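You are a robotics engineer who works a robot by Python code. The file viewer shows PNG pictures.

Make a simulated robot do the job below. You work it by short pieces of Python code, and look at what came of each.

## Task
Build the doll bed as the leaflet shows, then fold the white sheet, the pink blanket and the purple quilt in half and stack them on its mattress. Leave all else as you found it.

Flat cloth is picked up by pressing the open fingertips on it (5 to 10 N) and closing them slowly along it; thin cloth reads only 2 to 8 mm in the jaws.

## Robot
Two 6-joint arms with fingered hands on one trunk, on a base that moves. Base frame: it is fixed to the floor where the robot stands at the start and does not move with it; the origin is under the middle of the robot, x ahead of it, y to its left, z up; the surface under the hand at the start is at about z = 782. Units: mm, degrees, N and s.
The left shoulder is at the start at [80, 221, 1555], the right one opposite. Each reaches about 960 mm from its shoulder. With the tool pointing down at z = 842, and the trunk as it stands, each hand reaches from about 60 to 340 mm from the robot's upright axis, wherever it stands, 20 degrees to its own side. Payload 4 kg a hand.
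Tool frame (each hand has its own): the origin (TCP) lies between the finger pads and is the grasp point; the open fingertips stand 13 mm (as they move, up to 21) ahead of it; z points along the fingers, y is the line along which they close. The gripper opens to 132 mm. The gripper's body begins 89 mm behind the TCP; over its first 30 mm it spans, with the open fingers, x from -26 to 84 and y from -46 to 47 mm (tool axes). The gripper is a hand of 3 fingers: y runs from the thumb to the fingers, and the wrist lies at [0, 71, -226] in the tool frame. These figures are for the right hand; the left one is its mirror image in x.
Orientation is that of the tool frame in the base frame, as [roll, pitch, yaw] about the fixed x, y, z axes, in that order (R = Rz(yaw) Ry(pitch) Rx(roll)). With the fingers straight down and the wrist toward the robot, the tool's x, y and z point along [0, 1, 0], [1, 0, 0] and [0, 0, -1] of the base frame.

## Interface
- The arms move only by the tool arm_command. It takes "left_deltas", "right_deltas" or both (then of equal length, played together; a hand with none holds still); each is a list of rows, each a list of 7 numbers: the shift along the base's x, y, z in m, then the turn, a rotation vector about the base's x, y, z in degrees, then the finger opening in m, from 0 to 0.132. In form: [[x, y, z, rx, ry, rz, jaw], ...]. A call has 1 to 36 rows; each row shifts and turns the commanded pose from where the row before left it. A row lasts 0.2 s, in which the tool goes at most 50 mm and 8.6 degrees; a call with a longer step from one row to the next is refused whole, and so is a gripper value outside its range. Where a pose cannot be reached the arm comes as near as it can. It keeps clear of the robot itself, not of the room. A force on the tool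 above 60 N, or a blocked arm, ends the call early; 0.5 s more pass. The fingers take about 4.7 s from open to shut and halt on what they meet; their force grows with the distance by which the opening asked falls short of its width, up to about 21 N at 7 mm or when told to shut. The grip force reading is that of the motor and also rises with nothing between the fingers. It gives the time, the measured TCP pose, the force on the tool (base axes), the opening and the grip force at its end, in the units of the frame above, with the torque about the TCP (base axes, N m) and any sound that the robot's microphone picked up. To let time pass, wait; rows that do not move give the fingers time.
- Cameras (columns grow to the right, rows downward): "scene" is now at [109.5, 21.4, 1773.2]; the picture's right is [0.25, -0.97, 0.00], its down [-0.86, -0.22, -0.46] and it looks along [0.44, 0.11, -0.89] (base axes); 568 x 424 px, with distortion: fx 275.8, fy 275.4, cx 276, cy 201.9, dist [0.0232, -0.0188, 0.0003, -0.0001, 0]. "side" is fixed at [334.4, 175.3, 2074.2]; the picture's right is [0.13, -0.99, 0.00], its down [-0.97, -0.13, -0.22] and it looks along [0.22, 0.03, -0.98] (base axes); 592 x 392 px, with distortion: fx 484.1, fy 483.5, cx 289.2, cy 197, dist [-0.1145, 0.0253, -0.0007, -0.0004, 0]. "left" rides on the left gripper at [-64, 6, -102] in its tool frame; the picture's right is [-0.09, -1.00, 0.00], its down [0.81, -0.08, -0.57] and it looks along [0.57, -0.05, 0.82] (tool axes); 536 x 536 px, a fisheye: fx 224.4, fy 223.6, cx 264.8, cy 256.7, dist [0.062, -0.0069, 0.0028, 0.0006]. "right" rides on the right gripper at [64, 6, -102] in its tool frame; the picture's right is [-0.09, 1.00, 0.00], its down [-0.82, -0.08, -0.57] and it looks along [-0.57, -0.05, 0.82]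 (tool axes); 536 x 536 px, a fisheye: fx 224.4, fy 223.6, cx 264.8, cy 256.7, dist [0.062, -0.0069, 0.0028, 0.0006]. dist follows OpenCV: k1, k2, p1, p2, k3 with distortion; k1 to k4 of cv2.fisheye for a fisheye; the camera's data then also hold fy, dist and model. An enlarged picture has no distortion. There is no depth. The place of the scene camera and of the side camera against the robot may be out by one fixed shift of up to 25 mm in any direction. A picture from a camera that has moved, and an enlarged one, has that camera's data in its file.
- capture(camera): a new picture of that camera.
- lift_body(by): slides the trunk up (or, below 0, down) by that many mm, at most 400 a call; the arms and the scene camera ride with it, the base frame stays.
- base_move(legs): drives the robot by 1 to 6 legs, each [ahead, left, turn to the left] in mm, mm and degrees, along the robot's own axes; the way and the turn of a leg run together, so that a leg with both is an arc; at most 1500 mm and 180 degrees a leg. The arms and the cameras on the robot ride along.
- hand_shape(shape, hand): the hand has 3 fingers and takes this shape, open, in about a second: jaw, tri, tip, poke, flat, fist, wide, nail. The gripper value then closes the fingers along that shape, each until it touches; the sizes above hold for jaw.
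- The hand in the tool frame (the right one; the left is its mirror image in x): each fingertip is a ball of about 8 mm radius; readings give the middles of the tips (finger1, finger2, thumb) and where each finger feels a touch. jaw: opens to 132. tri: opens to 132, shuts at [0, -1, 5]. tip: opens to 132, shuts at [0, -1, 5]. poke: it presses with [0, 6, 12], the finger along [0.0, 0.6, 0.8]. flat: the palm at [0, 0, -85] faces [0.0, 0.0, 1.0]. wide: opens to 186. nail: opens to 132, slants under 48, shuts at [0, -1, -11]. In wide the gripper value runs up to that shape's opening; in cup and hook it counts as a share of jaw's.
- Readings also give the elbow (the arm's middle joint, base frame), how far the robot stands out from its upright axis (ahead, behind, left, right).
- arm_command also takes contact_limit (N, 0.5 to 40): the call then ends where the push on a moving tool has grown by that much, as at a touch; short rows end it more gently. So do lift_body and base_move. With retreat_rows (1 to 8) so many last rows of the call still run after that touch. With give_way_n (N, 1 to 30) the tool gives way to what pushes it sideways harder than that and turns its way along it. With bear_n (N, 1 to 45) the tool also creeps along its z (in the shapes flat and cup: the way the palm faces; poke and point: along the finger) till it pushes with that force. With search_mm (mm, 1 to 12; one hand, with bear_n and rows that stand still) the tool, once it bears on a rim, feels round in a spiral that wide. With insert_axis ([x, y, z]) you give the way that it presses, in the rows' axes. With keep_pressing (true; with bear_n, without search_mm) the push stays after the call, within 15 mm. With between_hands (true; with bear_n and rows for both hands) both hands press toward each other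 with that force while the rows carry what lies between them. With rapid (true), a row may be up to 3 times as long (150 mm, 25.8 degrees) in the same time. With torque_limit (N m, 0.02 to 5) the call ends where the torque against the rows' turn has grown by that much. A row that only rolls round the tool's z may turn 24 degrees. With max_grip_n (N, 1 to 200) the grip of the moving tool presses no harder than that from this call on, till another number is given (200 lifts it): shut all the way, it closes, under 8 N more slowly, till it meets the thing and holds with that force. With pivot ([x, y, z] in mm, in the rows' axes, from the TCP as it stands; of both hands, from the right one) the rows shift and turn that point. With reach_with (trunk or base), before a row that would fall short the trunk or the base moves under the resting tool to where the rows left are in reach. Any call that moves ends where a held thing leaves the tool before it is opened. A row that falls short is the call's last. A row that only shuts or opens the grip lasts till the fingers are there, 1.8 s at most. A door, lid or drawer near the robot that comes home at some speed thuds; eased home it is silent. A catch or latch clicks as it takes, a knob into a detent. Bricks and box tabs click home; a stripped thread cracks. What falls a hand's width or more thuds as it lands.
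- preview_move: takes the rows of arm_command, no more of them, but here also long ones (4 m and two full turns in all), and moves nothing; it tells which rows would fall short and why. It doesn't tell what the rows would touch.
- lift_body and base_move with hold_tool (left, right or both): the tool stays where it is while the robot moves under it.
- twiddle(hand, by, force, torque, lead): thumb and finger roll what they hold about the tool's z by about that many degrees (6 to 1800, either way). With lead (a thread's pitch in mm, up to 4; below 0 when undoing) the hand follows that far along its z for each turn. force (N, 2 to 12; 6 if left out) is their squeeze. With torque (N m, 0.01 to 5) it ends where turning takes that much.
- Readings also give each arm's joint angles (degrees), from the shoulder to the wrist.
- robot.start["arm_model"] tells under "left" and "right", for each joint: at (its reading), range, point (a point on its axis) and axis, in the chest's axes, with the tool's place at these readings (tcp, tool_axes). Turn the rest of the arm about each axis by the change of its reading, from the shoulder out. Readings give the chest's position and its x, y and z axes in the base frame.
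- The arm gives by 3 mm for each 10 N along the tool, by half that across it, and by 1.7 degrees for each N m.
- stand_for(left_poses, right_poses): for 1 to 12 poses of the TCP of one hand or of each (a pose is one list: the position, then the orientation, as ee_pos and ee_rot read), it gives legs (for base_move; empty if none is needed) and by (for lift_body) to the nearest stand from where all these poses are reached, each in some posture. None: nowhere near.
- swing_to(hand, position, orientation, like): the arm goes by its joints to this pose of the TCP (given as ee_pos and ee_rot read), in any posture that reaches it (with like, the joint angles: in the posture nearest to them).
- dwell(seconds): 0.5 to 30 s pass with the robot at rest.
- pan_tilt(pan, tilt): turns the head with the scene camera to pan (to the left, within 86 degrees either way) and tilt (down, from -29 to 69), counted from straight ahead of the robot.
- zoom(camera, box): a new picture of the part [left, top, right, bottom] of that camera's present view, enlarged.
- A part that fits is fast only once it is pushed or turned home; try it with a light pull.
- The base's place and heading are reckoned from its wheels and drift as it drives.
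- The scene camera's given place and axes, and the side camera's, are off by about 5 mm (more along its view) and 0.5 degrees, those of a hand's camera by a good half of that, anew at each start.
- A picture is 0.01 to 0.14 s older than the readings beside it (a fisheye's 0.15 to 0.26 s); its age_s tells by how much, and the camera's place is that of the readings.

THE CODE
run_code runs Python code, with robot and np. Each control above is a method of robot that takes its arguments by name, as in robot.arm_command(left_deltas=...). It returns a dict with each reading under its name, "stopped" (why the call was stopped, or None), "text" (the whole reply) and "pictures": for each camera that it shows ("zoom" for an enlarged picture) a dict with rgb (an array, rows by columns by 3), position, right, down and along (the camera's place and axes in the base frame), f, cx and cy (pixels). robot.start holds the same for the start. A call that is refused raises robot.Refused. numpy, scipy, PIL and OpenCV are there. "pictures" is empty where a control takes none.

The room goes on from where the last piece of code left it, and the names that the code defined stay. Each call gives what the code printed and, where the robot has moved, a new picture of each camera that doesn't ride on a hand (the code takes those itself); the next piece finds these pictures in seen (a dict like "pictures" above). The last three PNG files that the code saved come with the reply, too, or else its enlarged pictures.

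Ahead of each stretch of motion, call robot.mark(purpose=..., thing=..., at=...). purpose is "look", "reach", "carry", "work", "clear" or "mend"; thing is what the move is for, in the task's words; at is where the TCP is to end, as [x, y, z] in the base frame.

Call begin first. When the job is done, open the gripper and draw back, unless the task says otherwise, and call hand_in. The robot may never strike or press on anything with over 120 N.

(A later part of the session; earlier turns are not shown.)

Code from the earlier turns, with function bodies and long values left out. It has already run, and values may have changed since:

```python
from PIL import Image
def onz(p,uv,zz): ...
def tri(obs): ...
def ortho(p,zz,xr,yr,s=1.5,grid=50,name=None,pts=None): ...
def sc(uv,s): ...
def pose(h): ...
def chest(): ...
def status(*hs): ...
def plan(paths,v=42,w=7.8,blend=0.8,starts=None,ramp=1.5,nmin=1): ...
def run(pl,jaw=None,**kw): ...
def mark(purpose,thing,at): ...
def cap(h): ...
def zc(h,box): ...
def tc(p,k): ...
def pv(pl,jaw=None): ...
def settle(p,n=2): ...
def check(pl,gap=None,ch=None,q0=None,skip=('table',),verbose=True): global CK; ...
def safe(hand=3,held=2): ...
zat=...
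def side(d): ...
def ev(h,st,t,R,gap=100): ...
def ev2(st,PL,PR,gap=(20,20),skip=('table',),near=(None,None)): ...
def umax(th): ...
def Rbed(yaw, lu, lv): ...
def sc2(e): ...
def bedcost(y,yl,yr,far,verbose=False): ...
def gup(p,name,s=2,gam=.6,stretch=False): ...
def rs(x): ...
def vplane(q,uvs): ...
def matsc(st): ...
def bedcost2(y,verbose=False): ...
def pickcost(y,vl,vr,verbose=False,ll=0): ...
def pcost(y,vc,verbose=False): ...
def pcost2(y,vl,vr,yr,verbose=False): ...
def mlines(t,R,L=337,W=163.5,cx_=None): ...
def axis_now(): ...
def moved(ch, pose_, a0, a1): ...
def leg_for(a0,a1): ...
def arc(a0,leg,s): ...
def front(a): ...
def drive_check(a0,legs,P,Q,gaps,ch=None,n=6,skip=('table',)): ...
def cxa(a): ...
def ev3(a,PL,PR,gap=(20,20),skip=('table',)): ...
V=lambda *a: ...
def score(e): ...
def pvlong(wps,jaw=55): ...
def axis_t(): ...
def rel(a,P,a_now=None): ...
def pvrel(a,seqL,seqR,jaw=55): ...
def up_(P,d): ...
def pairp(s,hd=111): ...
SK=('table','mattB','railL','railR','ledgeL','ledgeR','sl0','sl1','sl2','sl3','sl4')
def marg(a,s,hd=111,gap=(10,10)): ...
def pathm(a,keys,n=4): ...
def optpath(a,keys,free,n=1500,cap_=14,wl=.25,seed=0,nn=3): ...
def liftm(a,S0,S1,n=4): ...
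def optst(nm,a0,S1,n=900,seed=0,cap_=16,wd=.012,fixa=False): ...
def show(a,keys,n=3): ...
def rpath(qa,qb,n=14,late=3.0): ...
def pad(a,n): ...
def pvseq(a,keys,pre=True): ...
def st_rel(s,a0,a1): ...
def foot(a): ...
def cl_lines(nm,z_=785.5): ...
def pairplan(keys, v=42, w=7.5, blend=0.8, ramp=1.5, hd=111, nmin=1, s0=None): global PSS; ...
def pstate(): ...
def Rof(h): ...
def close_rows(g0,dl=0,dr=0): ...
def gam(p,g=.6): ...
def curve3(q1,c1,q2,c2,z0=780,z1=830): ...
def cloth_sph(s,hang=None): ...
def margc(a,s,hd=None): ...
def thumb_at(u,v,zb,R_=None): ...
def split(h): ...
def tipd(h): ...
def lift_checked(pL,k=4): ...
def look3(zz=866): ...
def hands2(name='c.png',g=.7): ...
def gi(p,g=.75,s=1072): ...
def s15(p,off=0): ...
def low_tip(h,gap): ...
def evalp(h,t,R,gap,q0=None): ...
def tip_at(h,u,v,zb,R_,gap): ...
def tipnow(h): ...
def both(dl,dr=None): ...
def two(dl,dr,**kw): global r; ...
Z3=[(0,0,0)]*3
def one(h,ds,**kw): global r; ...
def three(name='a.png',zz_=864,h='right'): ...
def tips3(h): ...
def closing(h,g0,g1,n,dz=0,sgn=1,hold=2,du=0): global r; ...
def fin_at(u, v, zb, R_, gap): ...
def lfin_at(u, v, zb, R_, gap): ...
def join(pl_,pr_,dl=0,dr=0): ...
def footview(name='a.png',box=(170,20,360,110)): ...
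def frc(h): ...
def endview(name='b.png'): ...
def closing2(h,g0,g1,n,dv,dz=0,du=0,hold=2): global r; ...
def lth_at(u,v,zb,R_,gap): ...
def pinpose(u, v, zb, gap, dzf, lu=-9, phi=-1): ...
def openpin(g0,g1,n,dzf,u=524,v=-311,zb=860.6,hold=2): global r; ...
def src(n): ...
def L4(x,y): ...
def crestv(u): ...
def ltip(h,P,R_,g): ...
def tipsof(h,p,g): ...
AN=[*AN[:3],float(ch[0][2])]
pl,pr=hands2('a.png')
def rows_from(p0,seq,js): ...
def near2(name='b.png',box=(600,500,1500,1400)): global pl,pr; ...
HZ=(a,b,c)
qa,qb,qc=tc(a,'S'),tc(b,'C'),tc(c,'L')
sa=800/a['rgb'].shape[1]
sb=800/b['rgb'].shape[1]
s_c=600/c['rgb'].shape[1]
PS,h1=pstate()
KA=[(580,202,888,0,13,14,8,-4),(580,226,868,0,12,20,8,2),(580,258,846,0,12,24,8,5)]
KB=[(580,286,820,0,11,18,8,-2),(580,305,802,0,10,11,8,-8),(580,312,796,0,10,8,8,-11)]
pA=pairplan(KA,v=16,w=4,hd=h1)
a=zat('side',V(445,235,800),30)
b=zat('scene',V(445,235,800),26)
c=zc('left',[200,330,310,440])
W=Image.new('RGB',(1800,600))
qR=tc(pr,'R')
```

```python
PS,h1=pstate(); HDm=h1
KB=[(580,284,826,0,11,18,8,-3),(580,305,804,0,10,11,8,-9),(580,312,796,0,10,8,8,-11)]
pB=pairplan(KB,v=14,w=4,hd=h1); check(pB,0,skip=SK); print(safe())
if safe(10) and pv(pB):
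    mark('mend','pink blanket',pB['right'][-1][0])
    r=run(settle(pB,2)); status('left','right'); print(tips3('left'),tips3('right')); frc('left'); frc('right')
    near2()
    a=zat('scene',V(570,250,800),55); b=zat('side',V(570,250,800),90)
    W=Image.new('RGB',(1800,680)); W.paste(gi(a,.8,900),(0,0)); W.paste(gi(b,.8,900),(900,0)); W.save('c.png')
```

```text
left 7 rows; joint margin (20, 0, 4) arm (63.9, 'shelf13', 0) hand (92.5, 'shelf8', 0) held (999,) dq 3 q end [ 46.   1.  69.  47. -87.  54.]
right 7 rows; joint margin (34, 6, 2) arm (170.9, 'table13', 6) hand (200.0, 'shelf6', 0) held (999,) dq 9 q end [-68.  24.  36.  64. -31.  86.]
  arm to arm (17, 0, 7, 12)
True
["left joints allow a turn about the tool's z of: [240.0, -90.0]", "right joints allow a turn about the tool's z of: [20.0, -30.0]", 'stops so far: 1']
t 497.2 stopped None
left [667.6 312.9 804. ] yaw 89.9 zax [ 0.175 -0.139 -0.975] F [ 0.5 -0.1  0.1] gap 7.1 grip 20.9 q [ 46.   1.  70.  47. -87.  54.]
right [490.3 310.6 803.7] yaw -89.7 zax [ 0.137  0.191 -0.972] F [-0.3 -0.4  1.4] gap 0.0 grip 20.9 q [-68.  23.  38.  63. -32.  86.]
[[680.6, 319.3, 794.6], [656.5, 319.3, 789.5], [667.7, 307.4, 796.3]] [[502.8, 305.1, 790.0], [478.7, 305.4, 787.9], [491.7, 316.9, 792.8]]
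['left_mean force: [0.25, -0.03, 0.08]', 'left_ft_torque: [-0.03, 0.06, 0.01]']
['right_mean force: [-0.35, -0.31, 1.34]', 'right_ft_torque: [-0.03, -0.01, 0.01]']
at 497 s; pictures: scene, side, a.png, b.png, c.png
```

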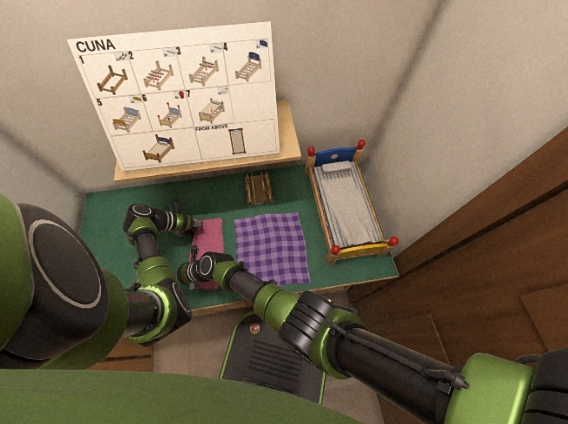

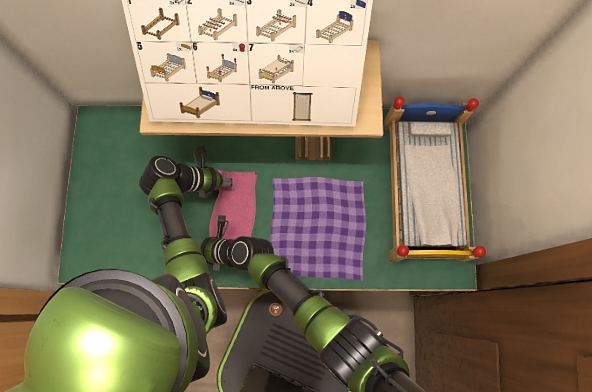

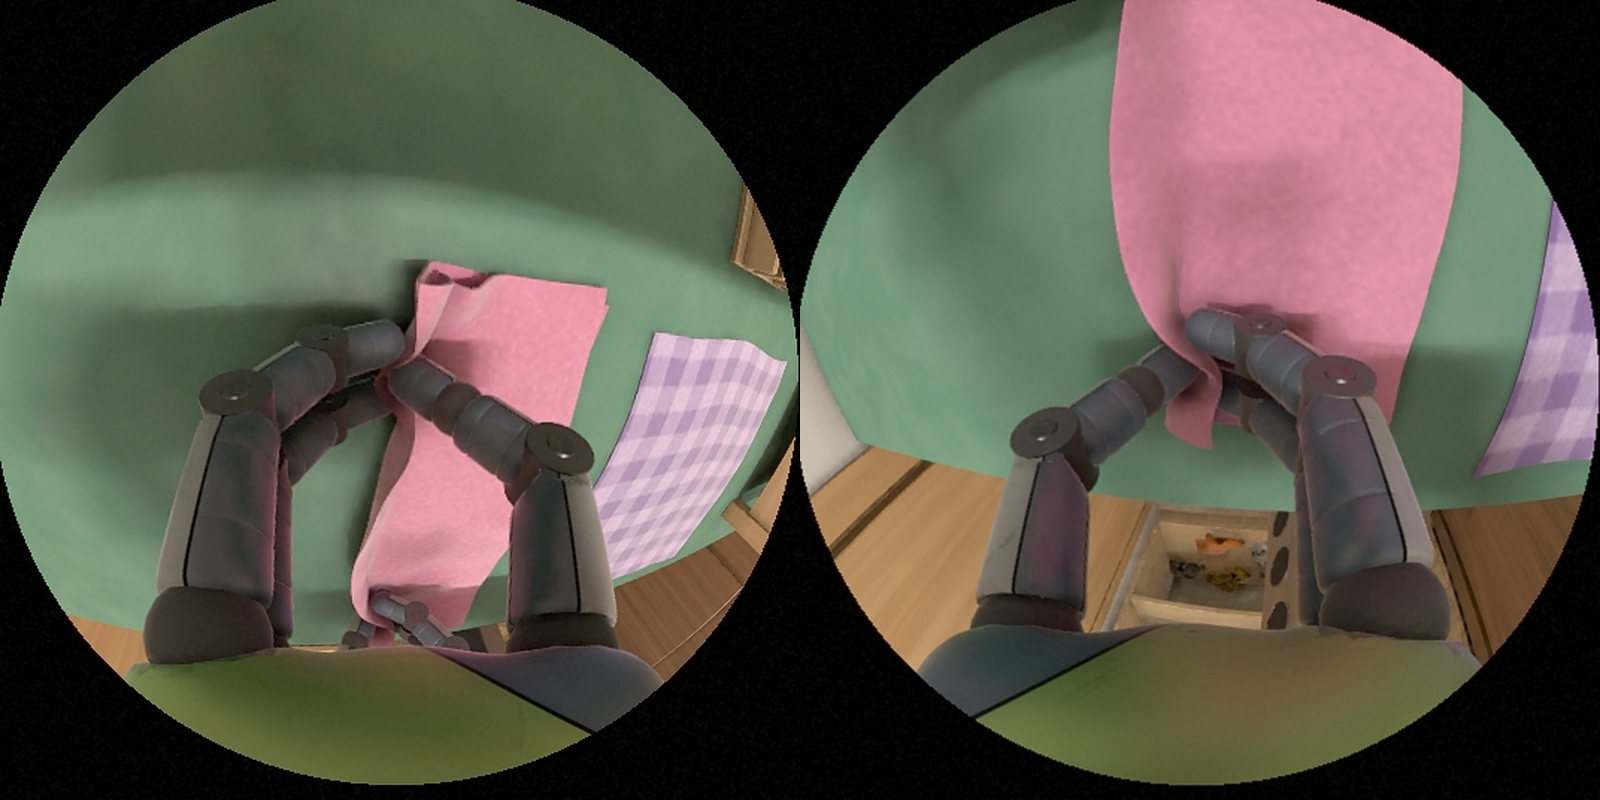

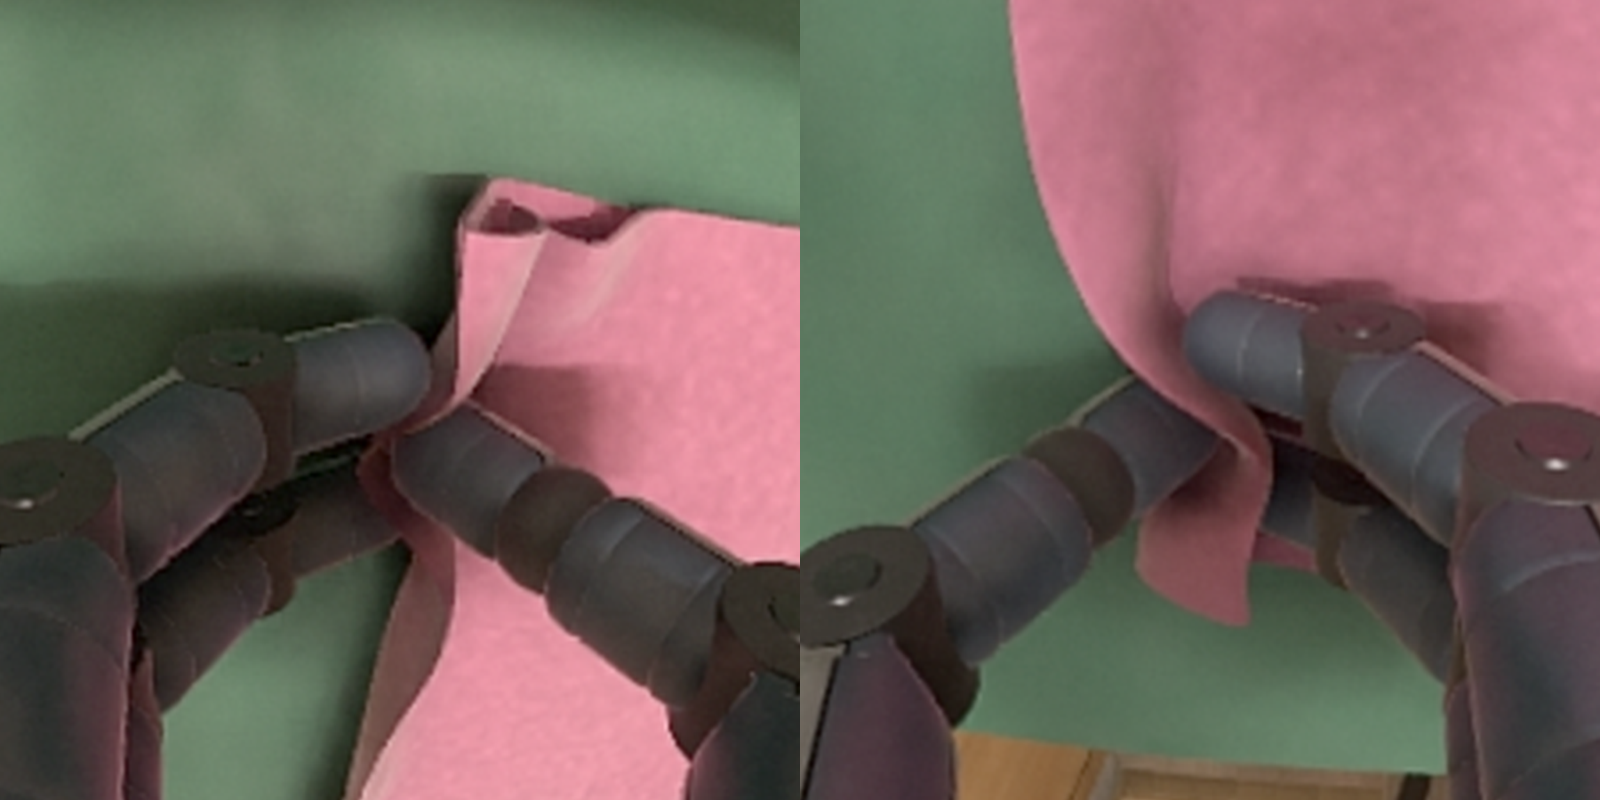

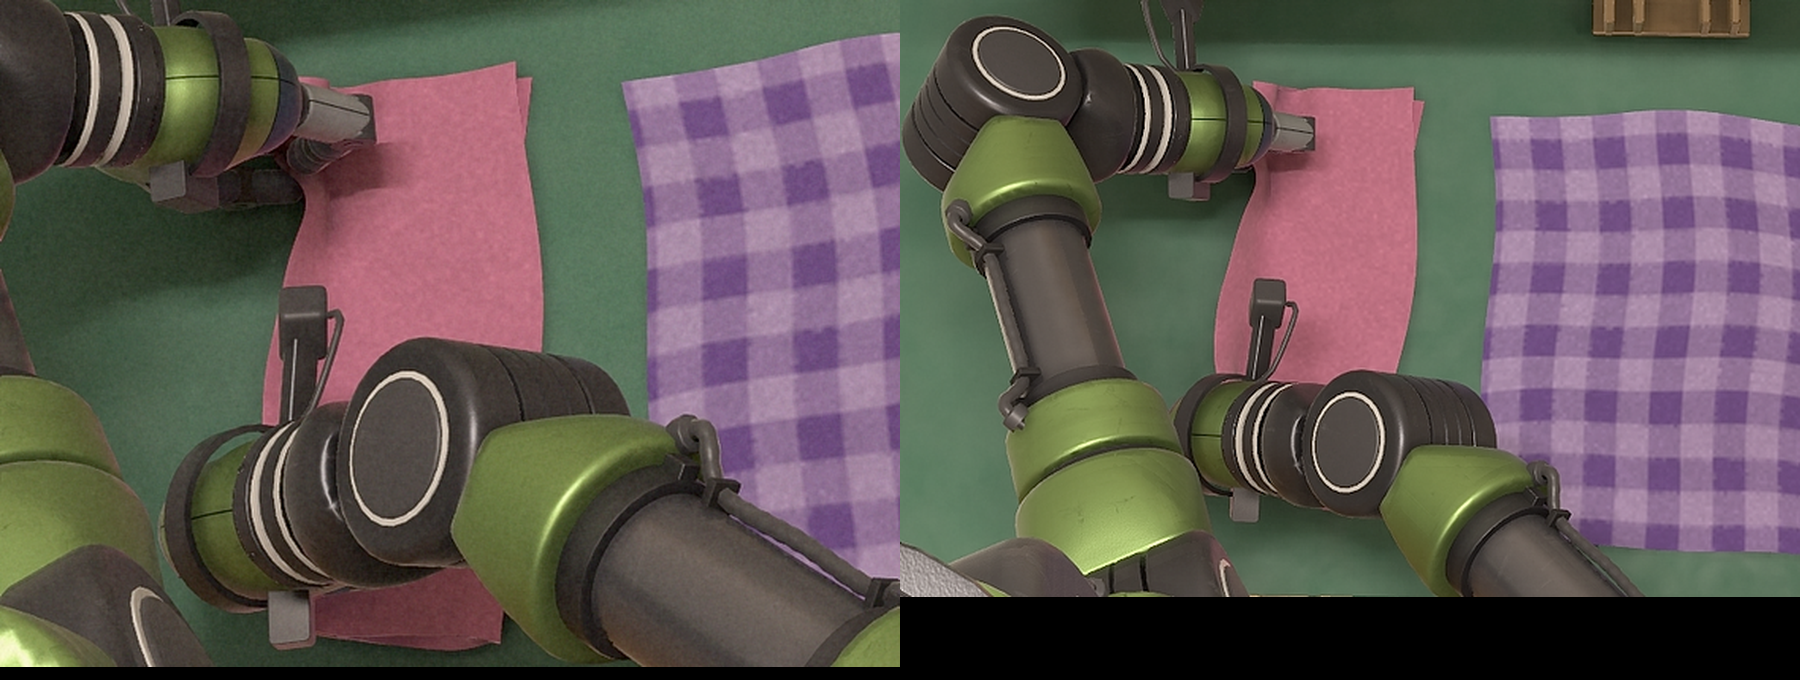

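```python
b=zat('scene',V(450,260,790),26); gi(b,.7,1000).save('c.png')
PS,h1=pstate()
KR=[PS+V(0,0,2,0,0,0,0,0),PS+V(0,0,8,0,0,0,0,0),PS+V(0,-3,30,0,1,0,0,0),PS+V(-2,-14,56,0,3,0,0,0)]
pR1=pairplan(KR[:2],v=2.5,hd=h1,ramp=.5); n1=len(pR1['left']); pR2=pairplan(KR[2:],v=16,hd=h1,s0=KR[1],ramp=1)
pR={h:pR1[h]+pR2[h] for h in pR1}; check(pR,26,skip=SK); print(n1,safe())
mark('clear','pink blanket',pR['right'][-1][0])
r=run(pR,jaw={'left':26,'right':26}); status('left','right')
near2()
```

```text
left 9 rows; joint margin (21, 7, 1) arm (42.6, 'shelf13', 8) hand (68.2, 'shelf8', 8) held (999,) dq 4 q end [ 45.  -5.  85.  49. -91.  60.]
right 9 rows; joint margin (35, 0, 2) arm (172.4, 'table13', 0) hand (197.1, 'shelf6', 8) held (999,) dq 6 q end [-67.  15.  61.  47. -41. 106.]
  arm to arm (37, 6, 7, 12)
4 True
["left joints allow a turn about the tool's z of: [170.0, -100.0]", "right joints allow a turn about the tool's z of: [30.0, -100.0]", 'stops so far: 1']
t 499.4 stopped None
left [665.2 299.2 859.6] yaw 89.7 zax [ 0.225 -0.137 -0.965] F [-0.4  0.2  0.2] gap 26.0 grip 0.1 q [ 45.  -5.  86.  49. -91.  60.]
right [487.8 296.6 859.7] yaw -90.2 zax [ 0.137  0.19  -0.972] F [-0.1  0.3  0.3] gap 25.7 grip 0.1 q [-68.  14.  62.  46. -41. 107.]
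at 499 s; pictures: scene, side, c.png, a.png, b.png
```

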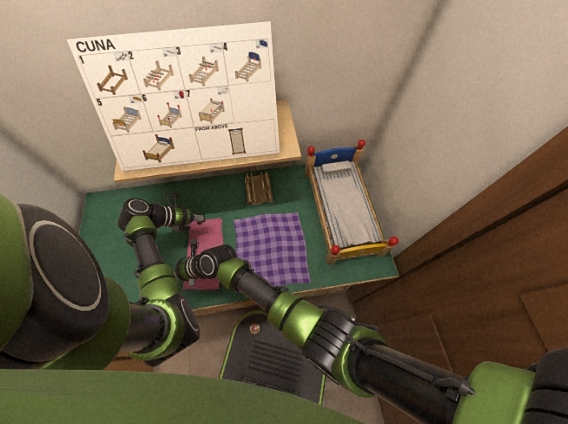

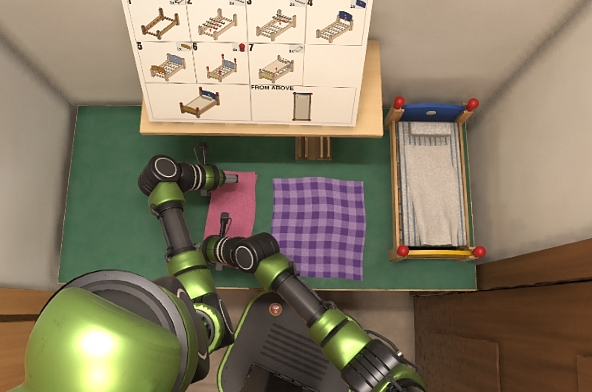

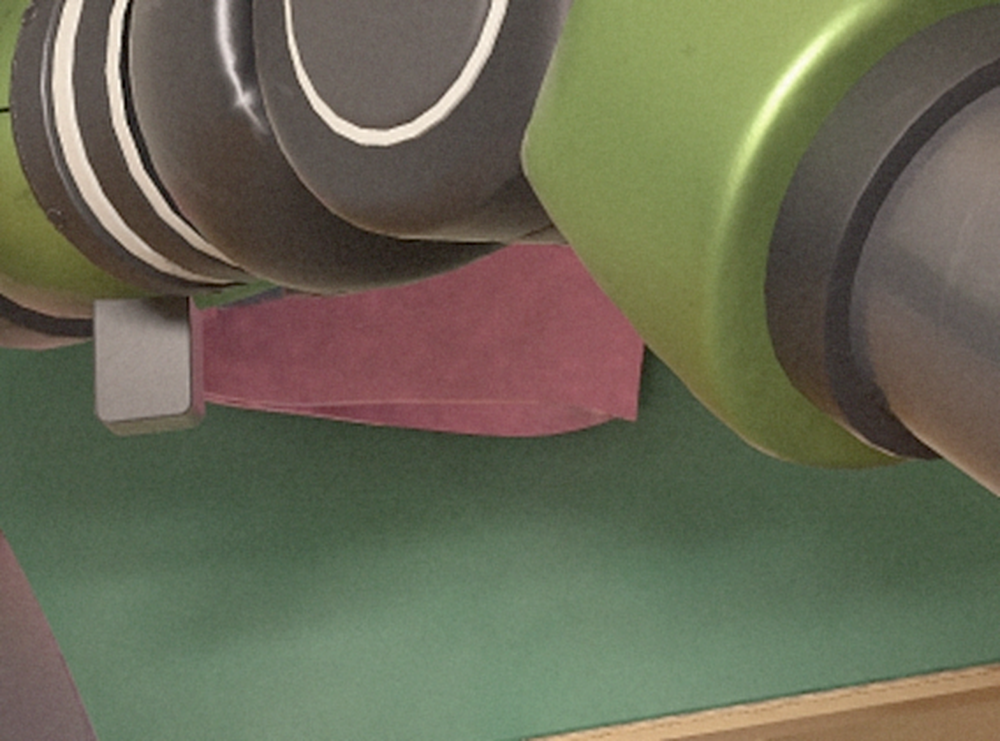

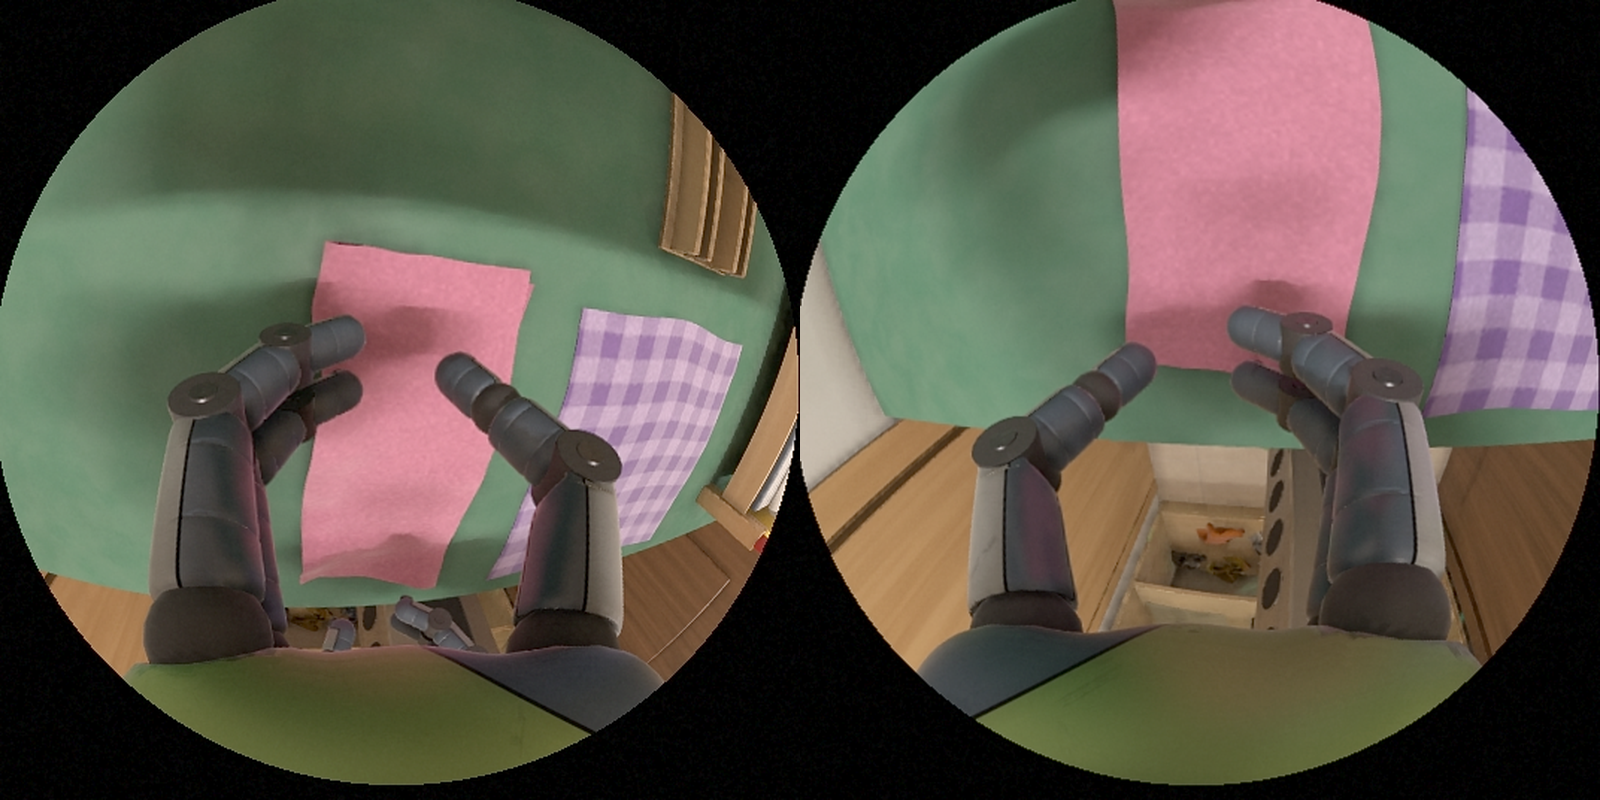

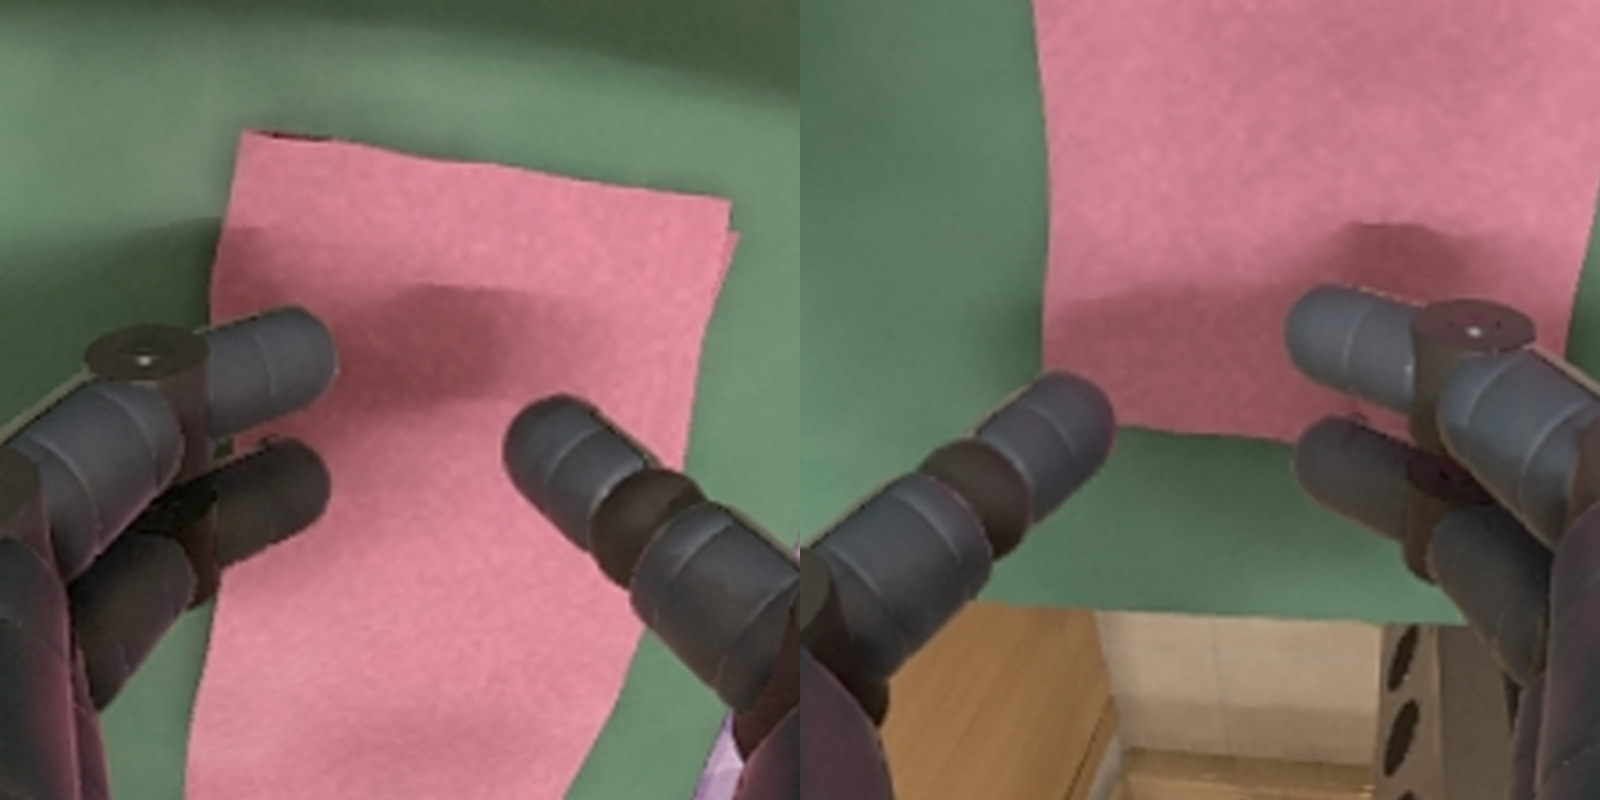

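```python
ch=chest()
RS=Rbed(-86,9,8); gS=14
S0=V(527,-227,861.5); S1=V(525,-197,861.5)
for P in (S0+V(0,0,25),S0,S1,S1+V(0,0,25)): print(evalp('right',*ltip('right',P,RS,gS),gS,q0=np.array([2.,7,83,35,-107,51])))
print(tipsof('right',ltip('right',S0,RS,gS),gS))
HS=ltip('right',S0+V(0,0,16),RS,gS)
pS=plan({'right':[(V(500,200,895),Rbed(-90,10,-8)),(V(552,-40,925),Rbed(-88,11,0)),(V(552,-190,920),Rbed(-86,11,5)),(V(534,-236,905),RS),HS]},v=42,w=6)
check(pS,26,skip=SK); print(safe(),pv(pS,{'right':gS}))
```

```text
(17, 4, (64.7, 'rdoor13'), (20.1, 'kNL27'), (20.1, 'kNL27'), array([ -1.,   2.,  89.,  32., -98.,  64.]))
(21, 4, (64.7, 'rdoor13'), (15.1, 'foot20'), (18.2, 'kNL27'), array([ -1.,   2.,  84.,  31., -94.,  61.]))
(23, 4, (93.8, 'rdoor13'), (6.1, 'kNL28'), (6.1, 'kNL28'), array([ -5.,   0.,  87.,  32., -92.,  65.]))
(19, 4, (93.7, 'rdoor13'), (9.2, 'kNL26'), (9.2, 'kNL26'), array([ -5.,  -0.,  91.,  32., -96.,  67.]))
[[541.0, -255.6, 867.2], [517.3, -257.7, 863.8], [526.9, -226.4, 861.9]]
right 16 rows; joint margin (17, 14, 4) arm (64.7, 'rdoor13', 15) hand (16.4, 'kNL27', 15) held (999,) dq 8 q end [ -1.   2.  88.  32. -97.  63.]
  arm to arm (43, 0, 7, 23)
True True
at 499 s; pictures: scene, side
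```

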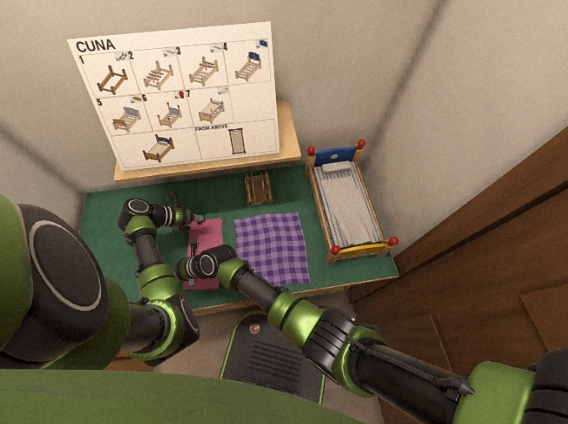

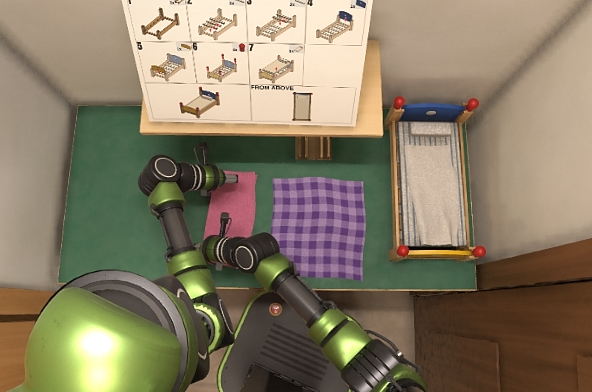

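```python
RS=Rbed(-92,3,8)
S0=V(531,-226,861.5); S1=V(529,-196,861.5)
for P in (S0+V(0,0,25),S0,S1,S1+V(0,0,25)): print(evalp('right',*ltip('right',P,RS,gS),gS,q0=np.array([2.,7,83,35,-107,51])))
HS=ltip('right',S0+V(0,0,16),RS,gS)
pS=plan({'right':[(V(500,200,895),Rbed(-90,8,-8)),(V(552,-40,925),Rbed(-90,7,0)),(V(550,-190,920),Rbed(-91,6,6)),(V(536,-235,905),RS),HS]},v=42,w=6)
check(pS,26,skip=SK); print(safe(12))
if safe(12) and pv(pS,{'right':gS}):
    mark('mend','white sheet',HS[0]); r=run(settle(pS,1),jaw={'right':gS}); status('right'); print(tips3('right'))
    pr=cap('right'); gi(pr,.8,1072).save('a.png')
    a=zat('side',V(580,270,790),85); o1=ortho(tc(a,'S'),787,(420,740),(170,380),s=3,grid=25)
    b=zat('scene',V(580,270,790),55); o2=ortho(tc(b,'C'),787,(420,740),(170,380),s=3,grid=25)
    W=Image.new('RGB',(o1.width*2,o1.height)); W.paste(o1,(0,0)); W.paste(o2,(o1.width,0)); W.save('b.png')
```

```text
(17, 4, (71.1, 'rdoor13'), (22.5, 'foot17'), (28.9, 'kNL27'), array([ -2.,   5.,  86.,  32., -98.,  73.]))
(21, 4, (71.1, 'rdoor13'), (17.6, 'foot20'), (27.1, 'kNL27'), array([ -2.,   5.,  82.,  31., -94.,  71.]))
(22, 4, (98.9, 'rdoor13'), (15.8, 'foot20'), (18.8, 'kNL27'), array([ -6.,   3.,  84.,  32., -93.,  74.]))
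(19, 4, (98.9, 'rdoor13'), (18.9, 'kNL26'), (18.9, 'kNL26'), array([ -6.,   3.,  88.,  32., -96.,  76.]))
right 15 rows; joint margin (18, 12, 4) arm (71.1, 'rdoor13', 14) hand (21.1, 'foot18', 14) held (999,) dq 8 q end [ -2.   5.  85.  31. -97.  72.]
  arm to arm (44, 0, 8, 24)
True
["right joints allow a turn about the tool's z of: [90.0, -40.0]", 'stops so far: 1']
t 503.0 stopped None
right [ 529.9 -240.3  892. ] yaw -91.9 zax [ 0.052 -0.137 -0.989] F [-0.  -0.1  0.4] gap 13.9 grip 0.1 q [ -2.   4.  86.  32. -97.  72.]
[[541.8, -256.5, 881.6], [517.8, -255.3, 880.6], [530.5, -225.2, 878.4]]
at 503 s; pictures: scene, side, a.png, b.png
```

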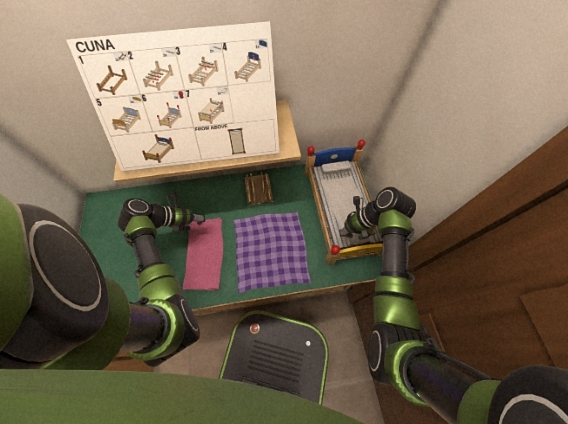

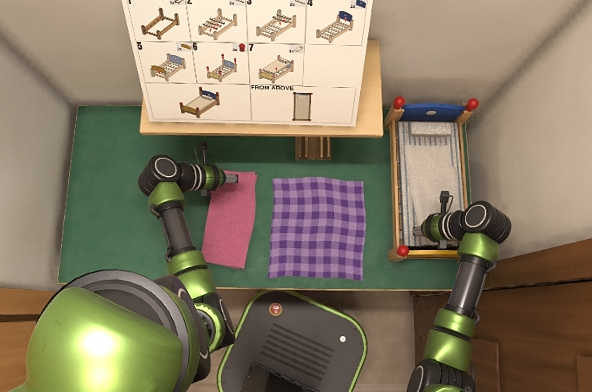

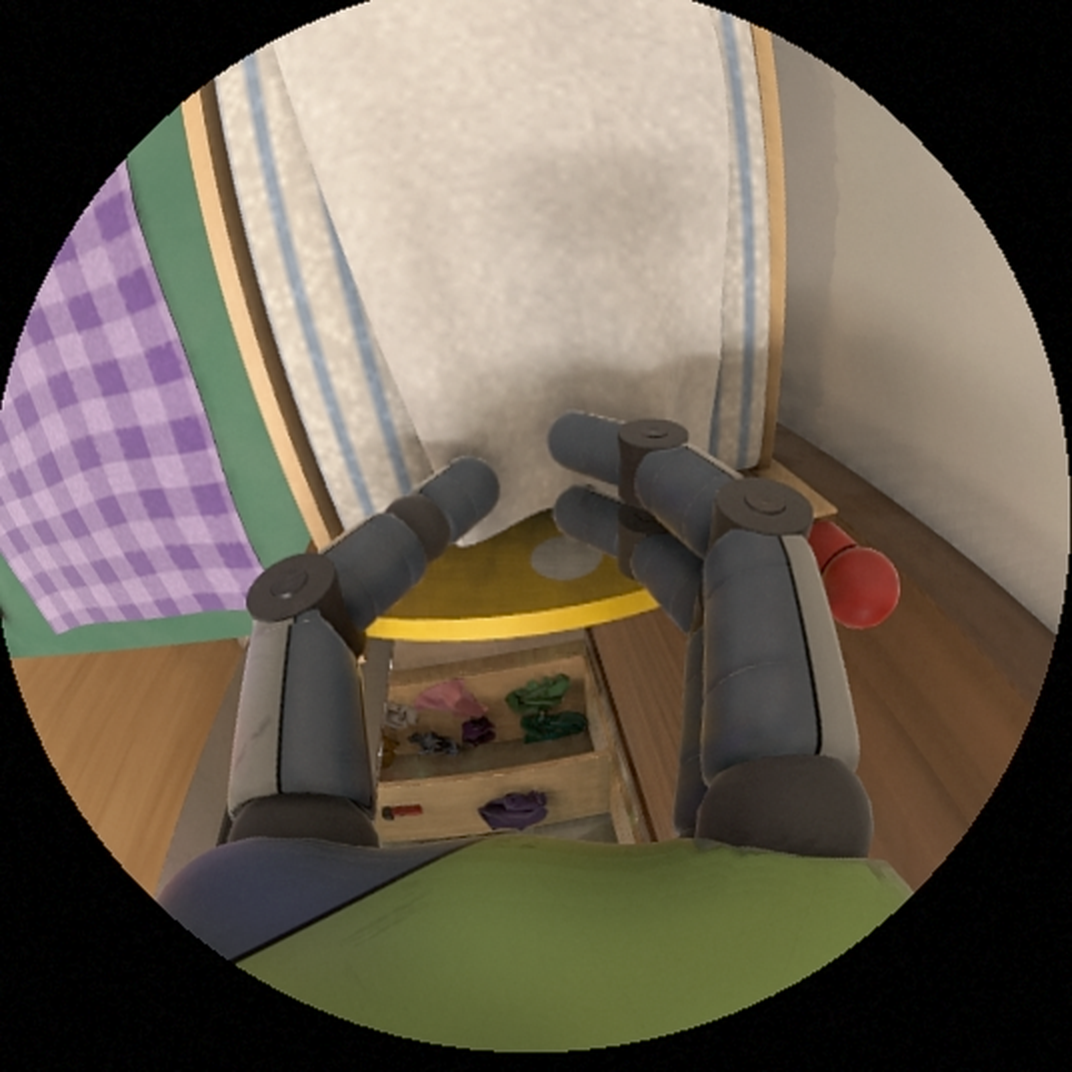

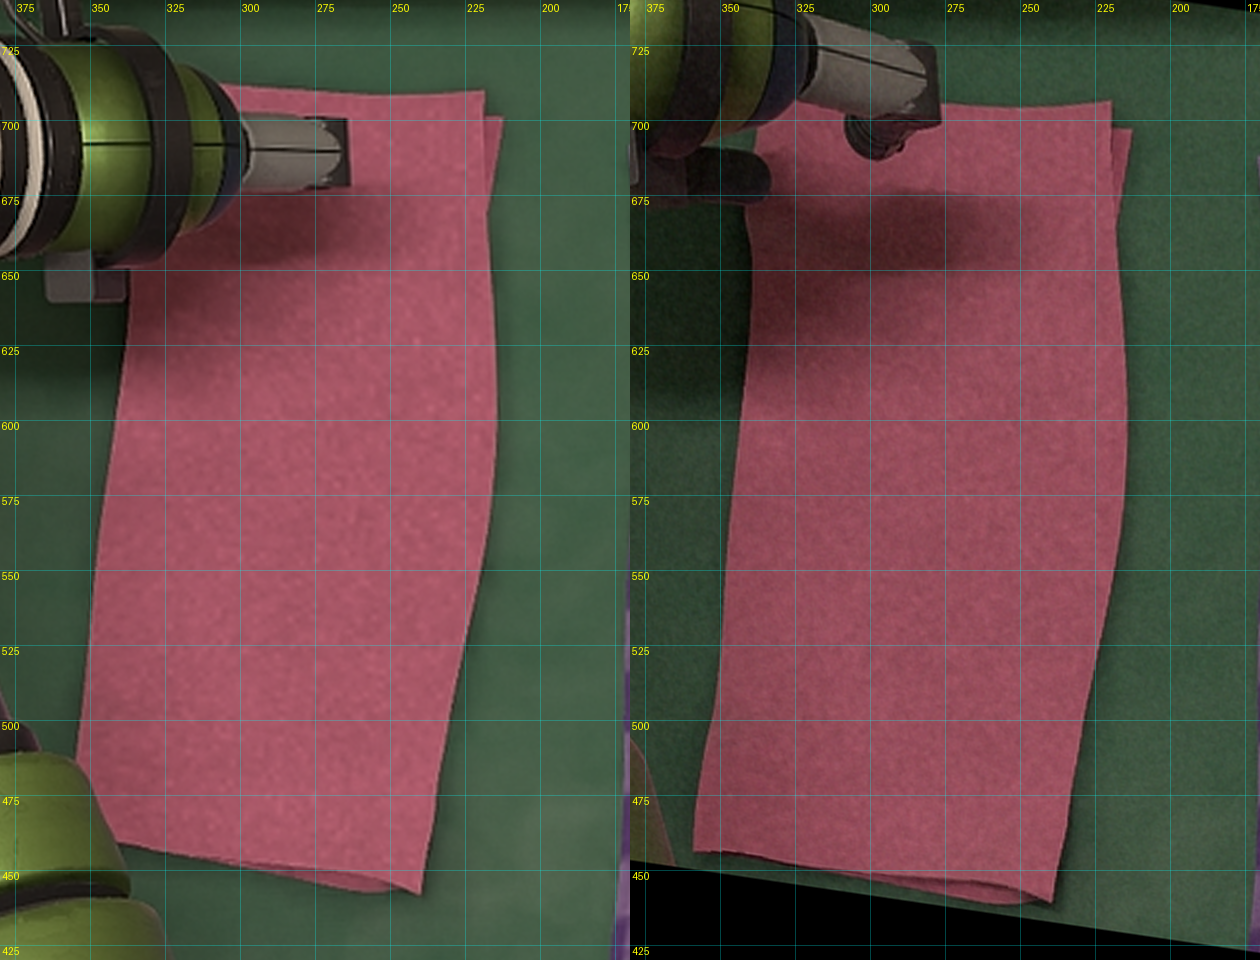

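```python
mark('mend','white sheet',ltip('right',S1,RS,gS)[0])
one('right',[(0,0,-7),(0,0,-6),(0,0,-3.5),(0,0,-2),Z3]); print(tips3('right'))
one('right',[Z3]+[(-.2,4.7,0)]*6+[Z3]*2,bear_n=7); print(tips3('right')); frc('right')
pr=cap('right'); gi(pr,.8,1072).save('a.png'); T7=three('b.png',861)
```

```text
Traceback (most recent call last):
  File "code358", line 2, in <module>
    one('right',[(0,0,-7),(0,0,-6),(0,0,-3.5),(0,0,-2),Z3]); print(tips3('right'))
    ~~~^^^^^^^^^^^^^^^^^^^^^^^^^^^^^^^^^^^^^^^^^^^^^^^^^^^^
  File "code285", line 3, in one
    r=upd(robot.arm_command(**{h+'_deltas':rowsd(ds,JAW[h])},**kw))
                                           ~~~~~^^^^^^^^^^^
  File "code93", line 2, in rowsd
    def rowsd(ds,jaw): return [[float(x) for x in (*(FR['R']@np.array(d,float)/1000),0,0,0,jaw/1000)] for d in ds]
                                ~~~~~^^^
TypeError: only length-1 arrays can be converted to Python scalars
at 503 s; pictures: none, as the robot has not moved
```

```python
Z0=(0,0,0)
one('right',[(0,0,-7),(0,0,-6),(0,0,-3.5),(0,0,-2),Z0]); print(tips3('right'))
one('right',[Z0]+[(-.2,4.7,0)]*6+[Z0]*2,bear_n=7); print(tips3('right')); frc('right')
pr=cap('right'); gi(pr,.8,1072).save('a.png'); T7=three('b.png',861)
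```

```text
None [[530.9, -225.7, 862.2]]
[]
[[542.1, -255.7, 865.6], [518.2, -254.5, 864.5], [530.9, -225.7, 862.2]]
None [[531.6, -201.5, 861.1]]
['right_mean force: [0.4, -4.64, 9.88]']
[[542.5, -230.8, 865.1], [518.5, -229.6, 864.0], [531.6, -201.5, 861.1]]
['right_mean force: [0.4, -4.64, 9.88]', 'right_ft_torque: [0.12, 0.04, 0.02]']
at 506 s; pictures: scene, side, a.png, b.png
```

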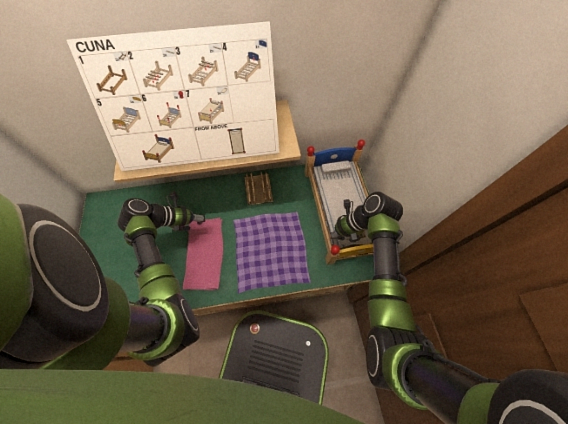

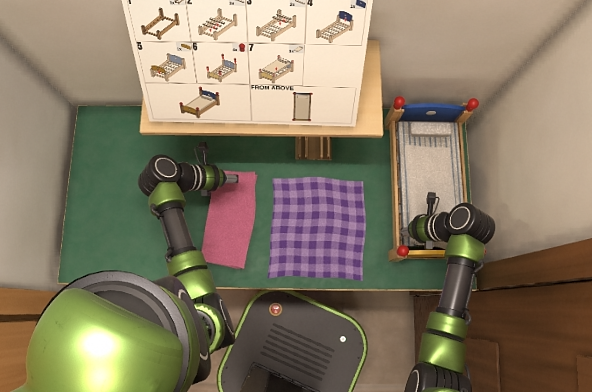

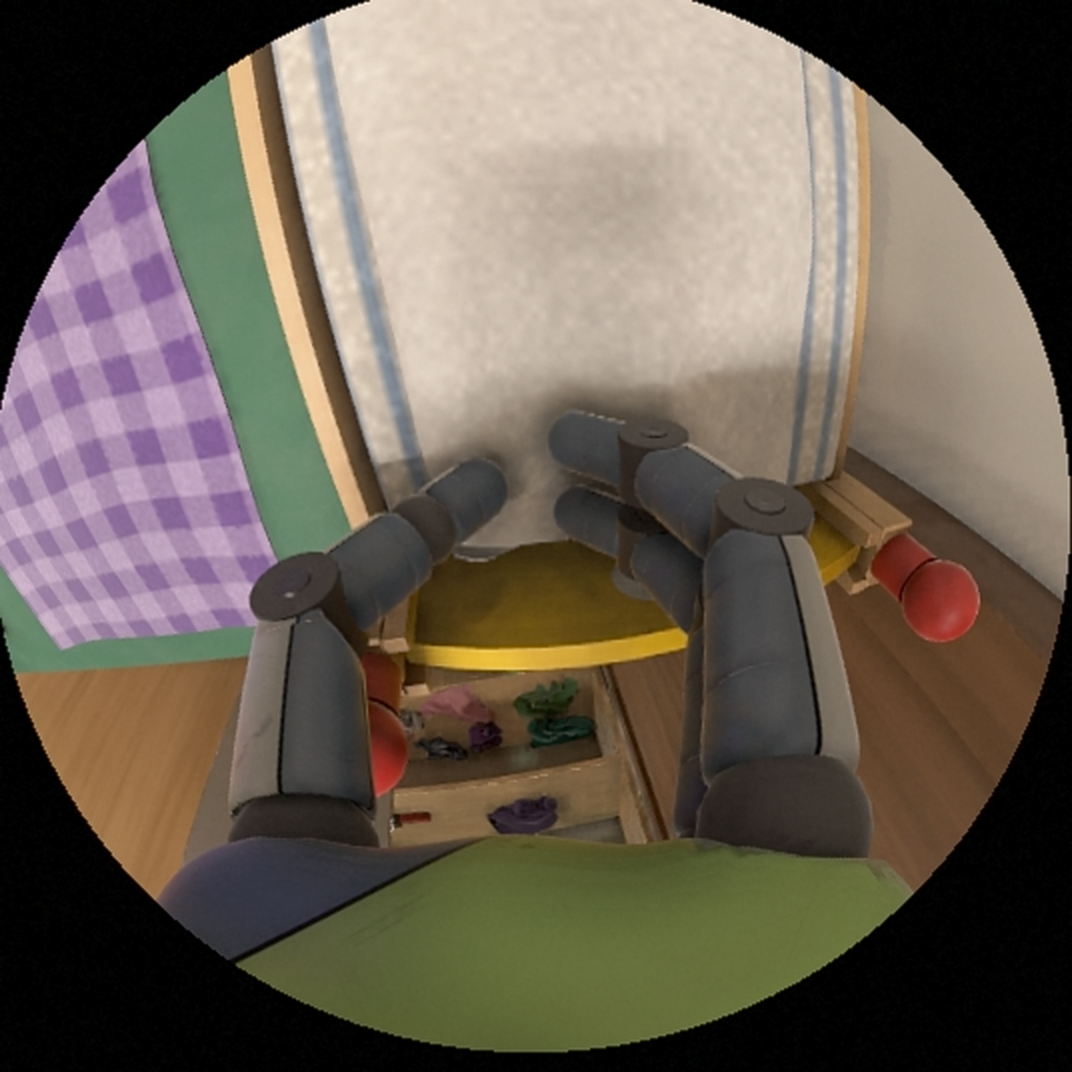

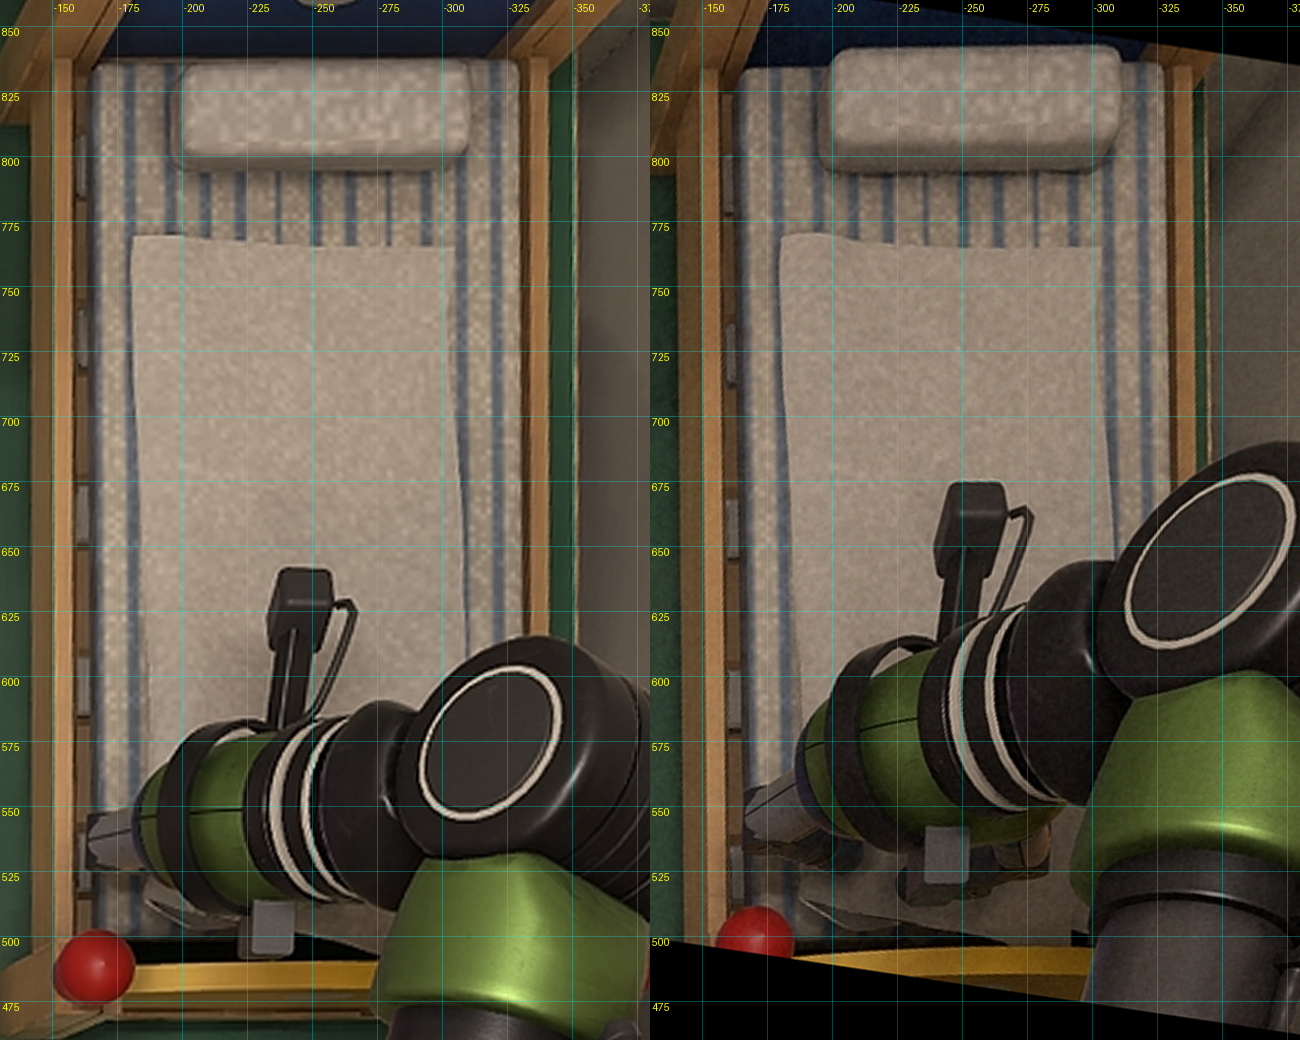

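```python
t_,R_=pose('right')
pS2=plan({'right':[(t_+V(1,0,12),R_),(V(545,-200,915),Rbed(-91,5,6)),(V(552,-90,925),Rbed(-90,7,0))]},v=30,w=6,blend=.5)
check(pS2,14,skip=SK); print(safe(12))
if safe(12):
    mark('clear','white sheet',pS2['right'][-1][0]); r=run(settle(pS2,1)); status('right')
    T7=three('b.png',861)
    a=zat('side',V(530,-260,865),45); b=zat('scene',V(530,-260,865),42)
    W=Image.new('RGB',(1800,680)); W.paste(gi(a,.9,900),(0,0)); W.paste(gi(b,.9,900),(900,0)); W.save('c.png')
    pr=cap('right'); gi(pr,.8,1072).save('a.png')
```

```text
right 7 rows; joint margin (19, 1, 4) arm (95.7, 'rdoor13', 0) hand (20.7, 'foot19', 0) held (999,) dq 3 q end [-19.   2.  92.  40. -90.  85.]
  arm to arm (275, 6, 5, 4)
True
["right joints allow a turn about the tool's z of: [70.0, -40.0]", 'stops so far: 1']
t 508.3 stopped None
right [550.7 -88.3 920.6] yaw -90.2 zax [ 0.115 -0.004 -0.993] F [ 0.  -0.5  0.4] gap 13.6 grip 0.1 q [-19.   1.  92.  40. -89.  86.]
at 508 s; pictures: scene, side, b.png, c.png, a.png
```

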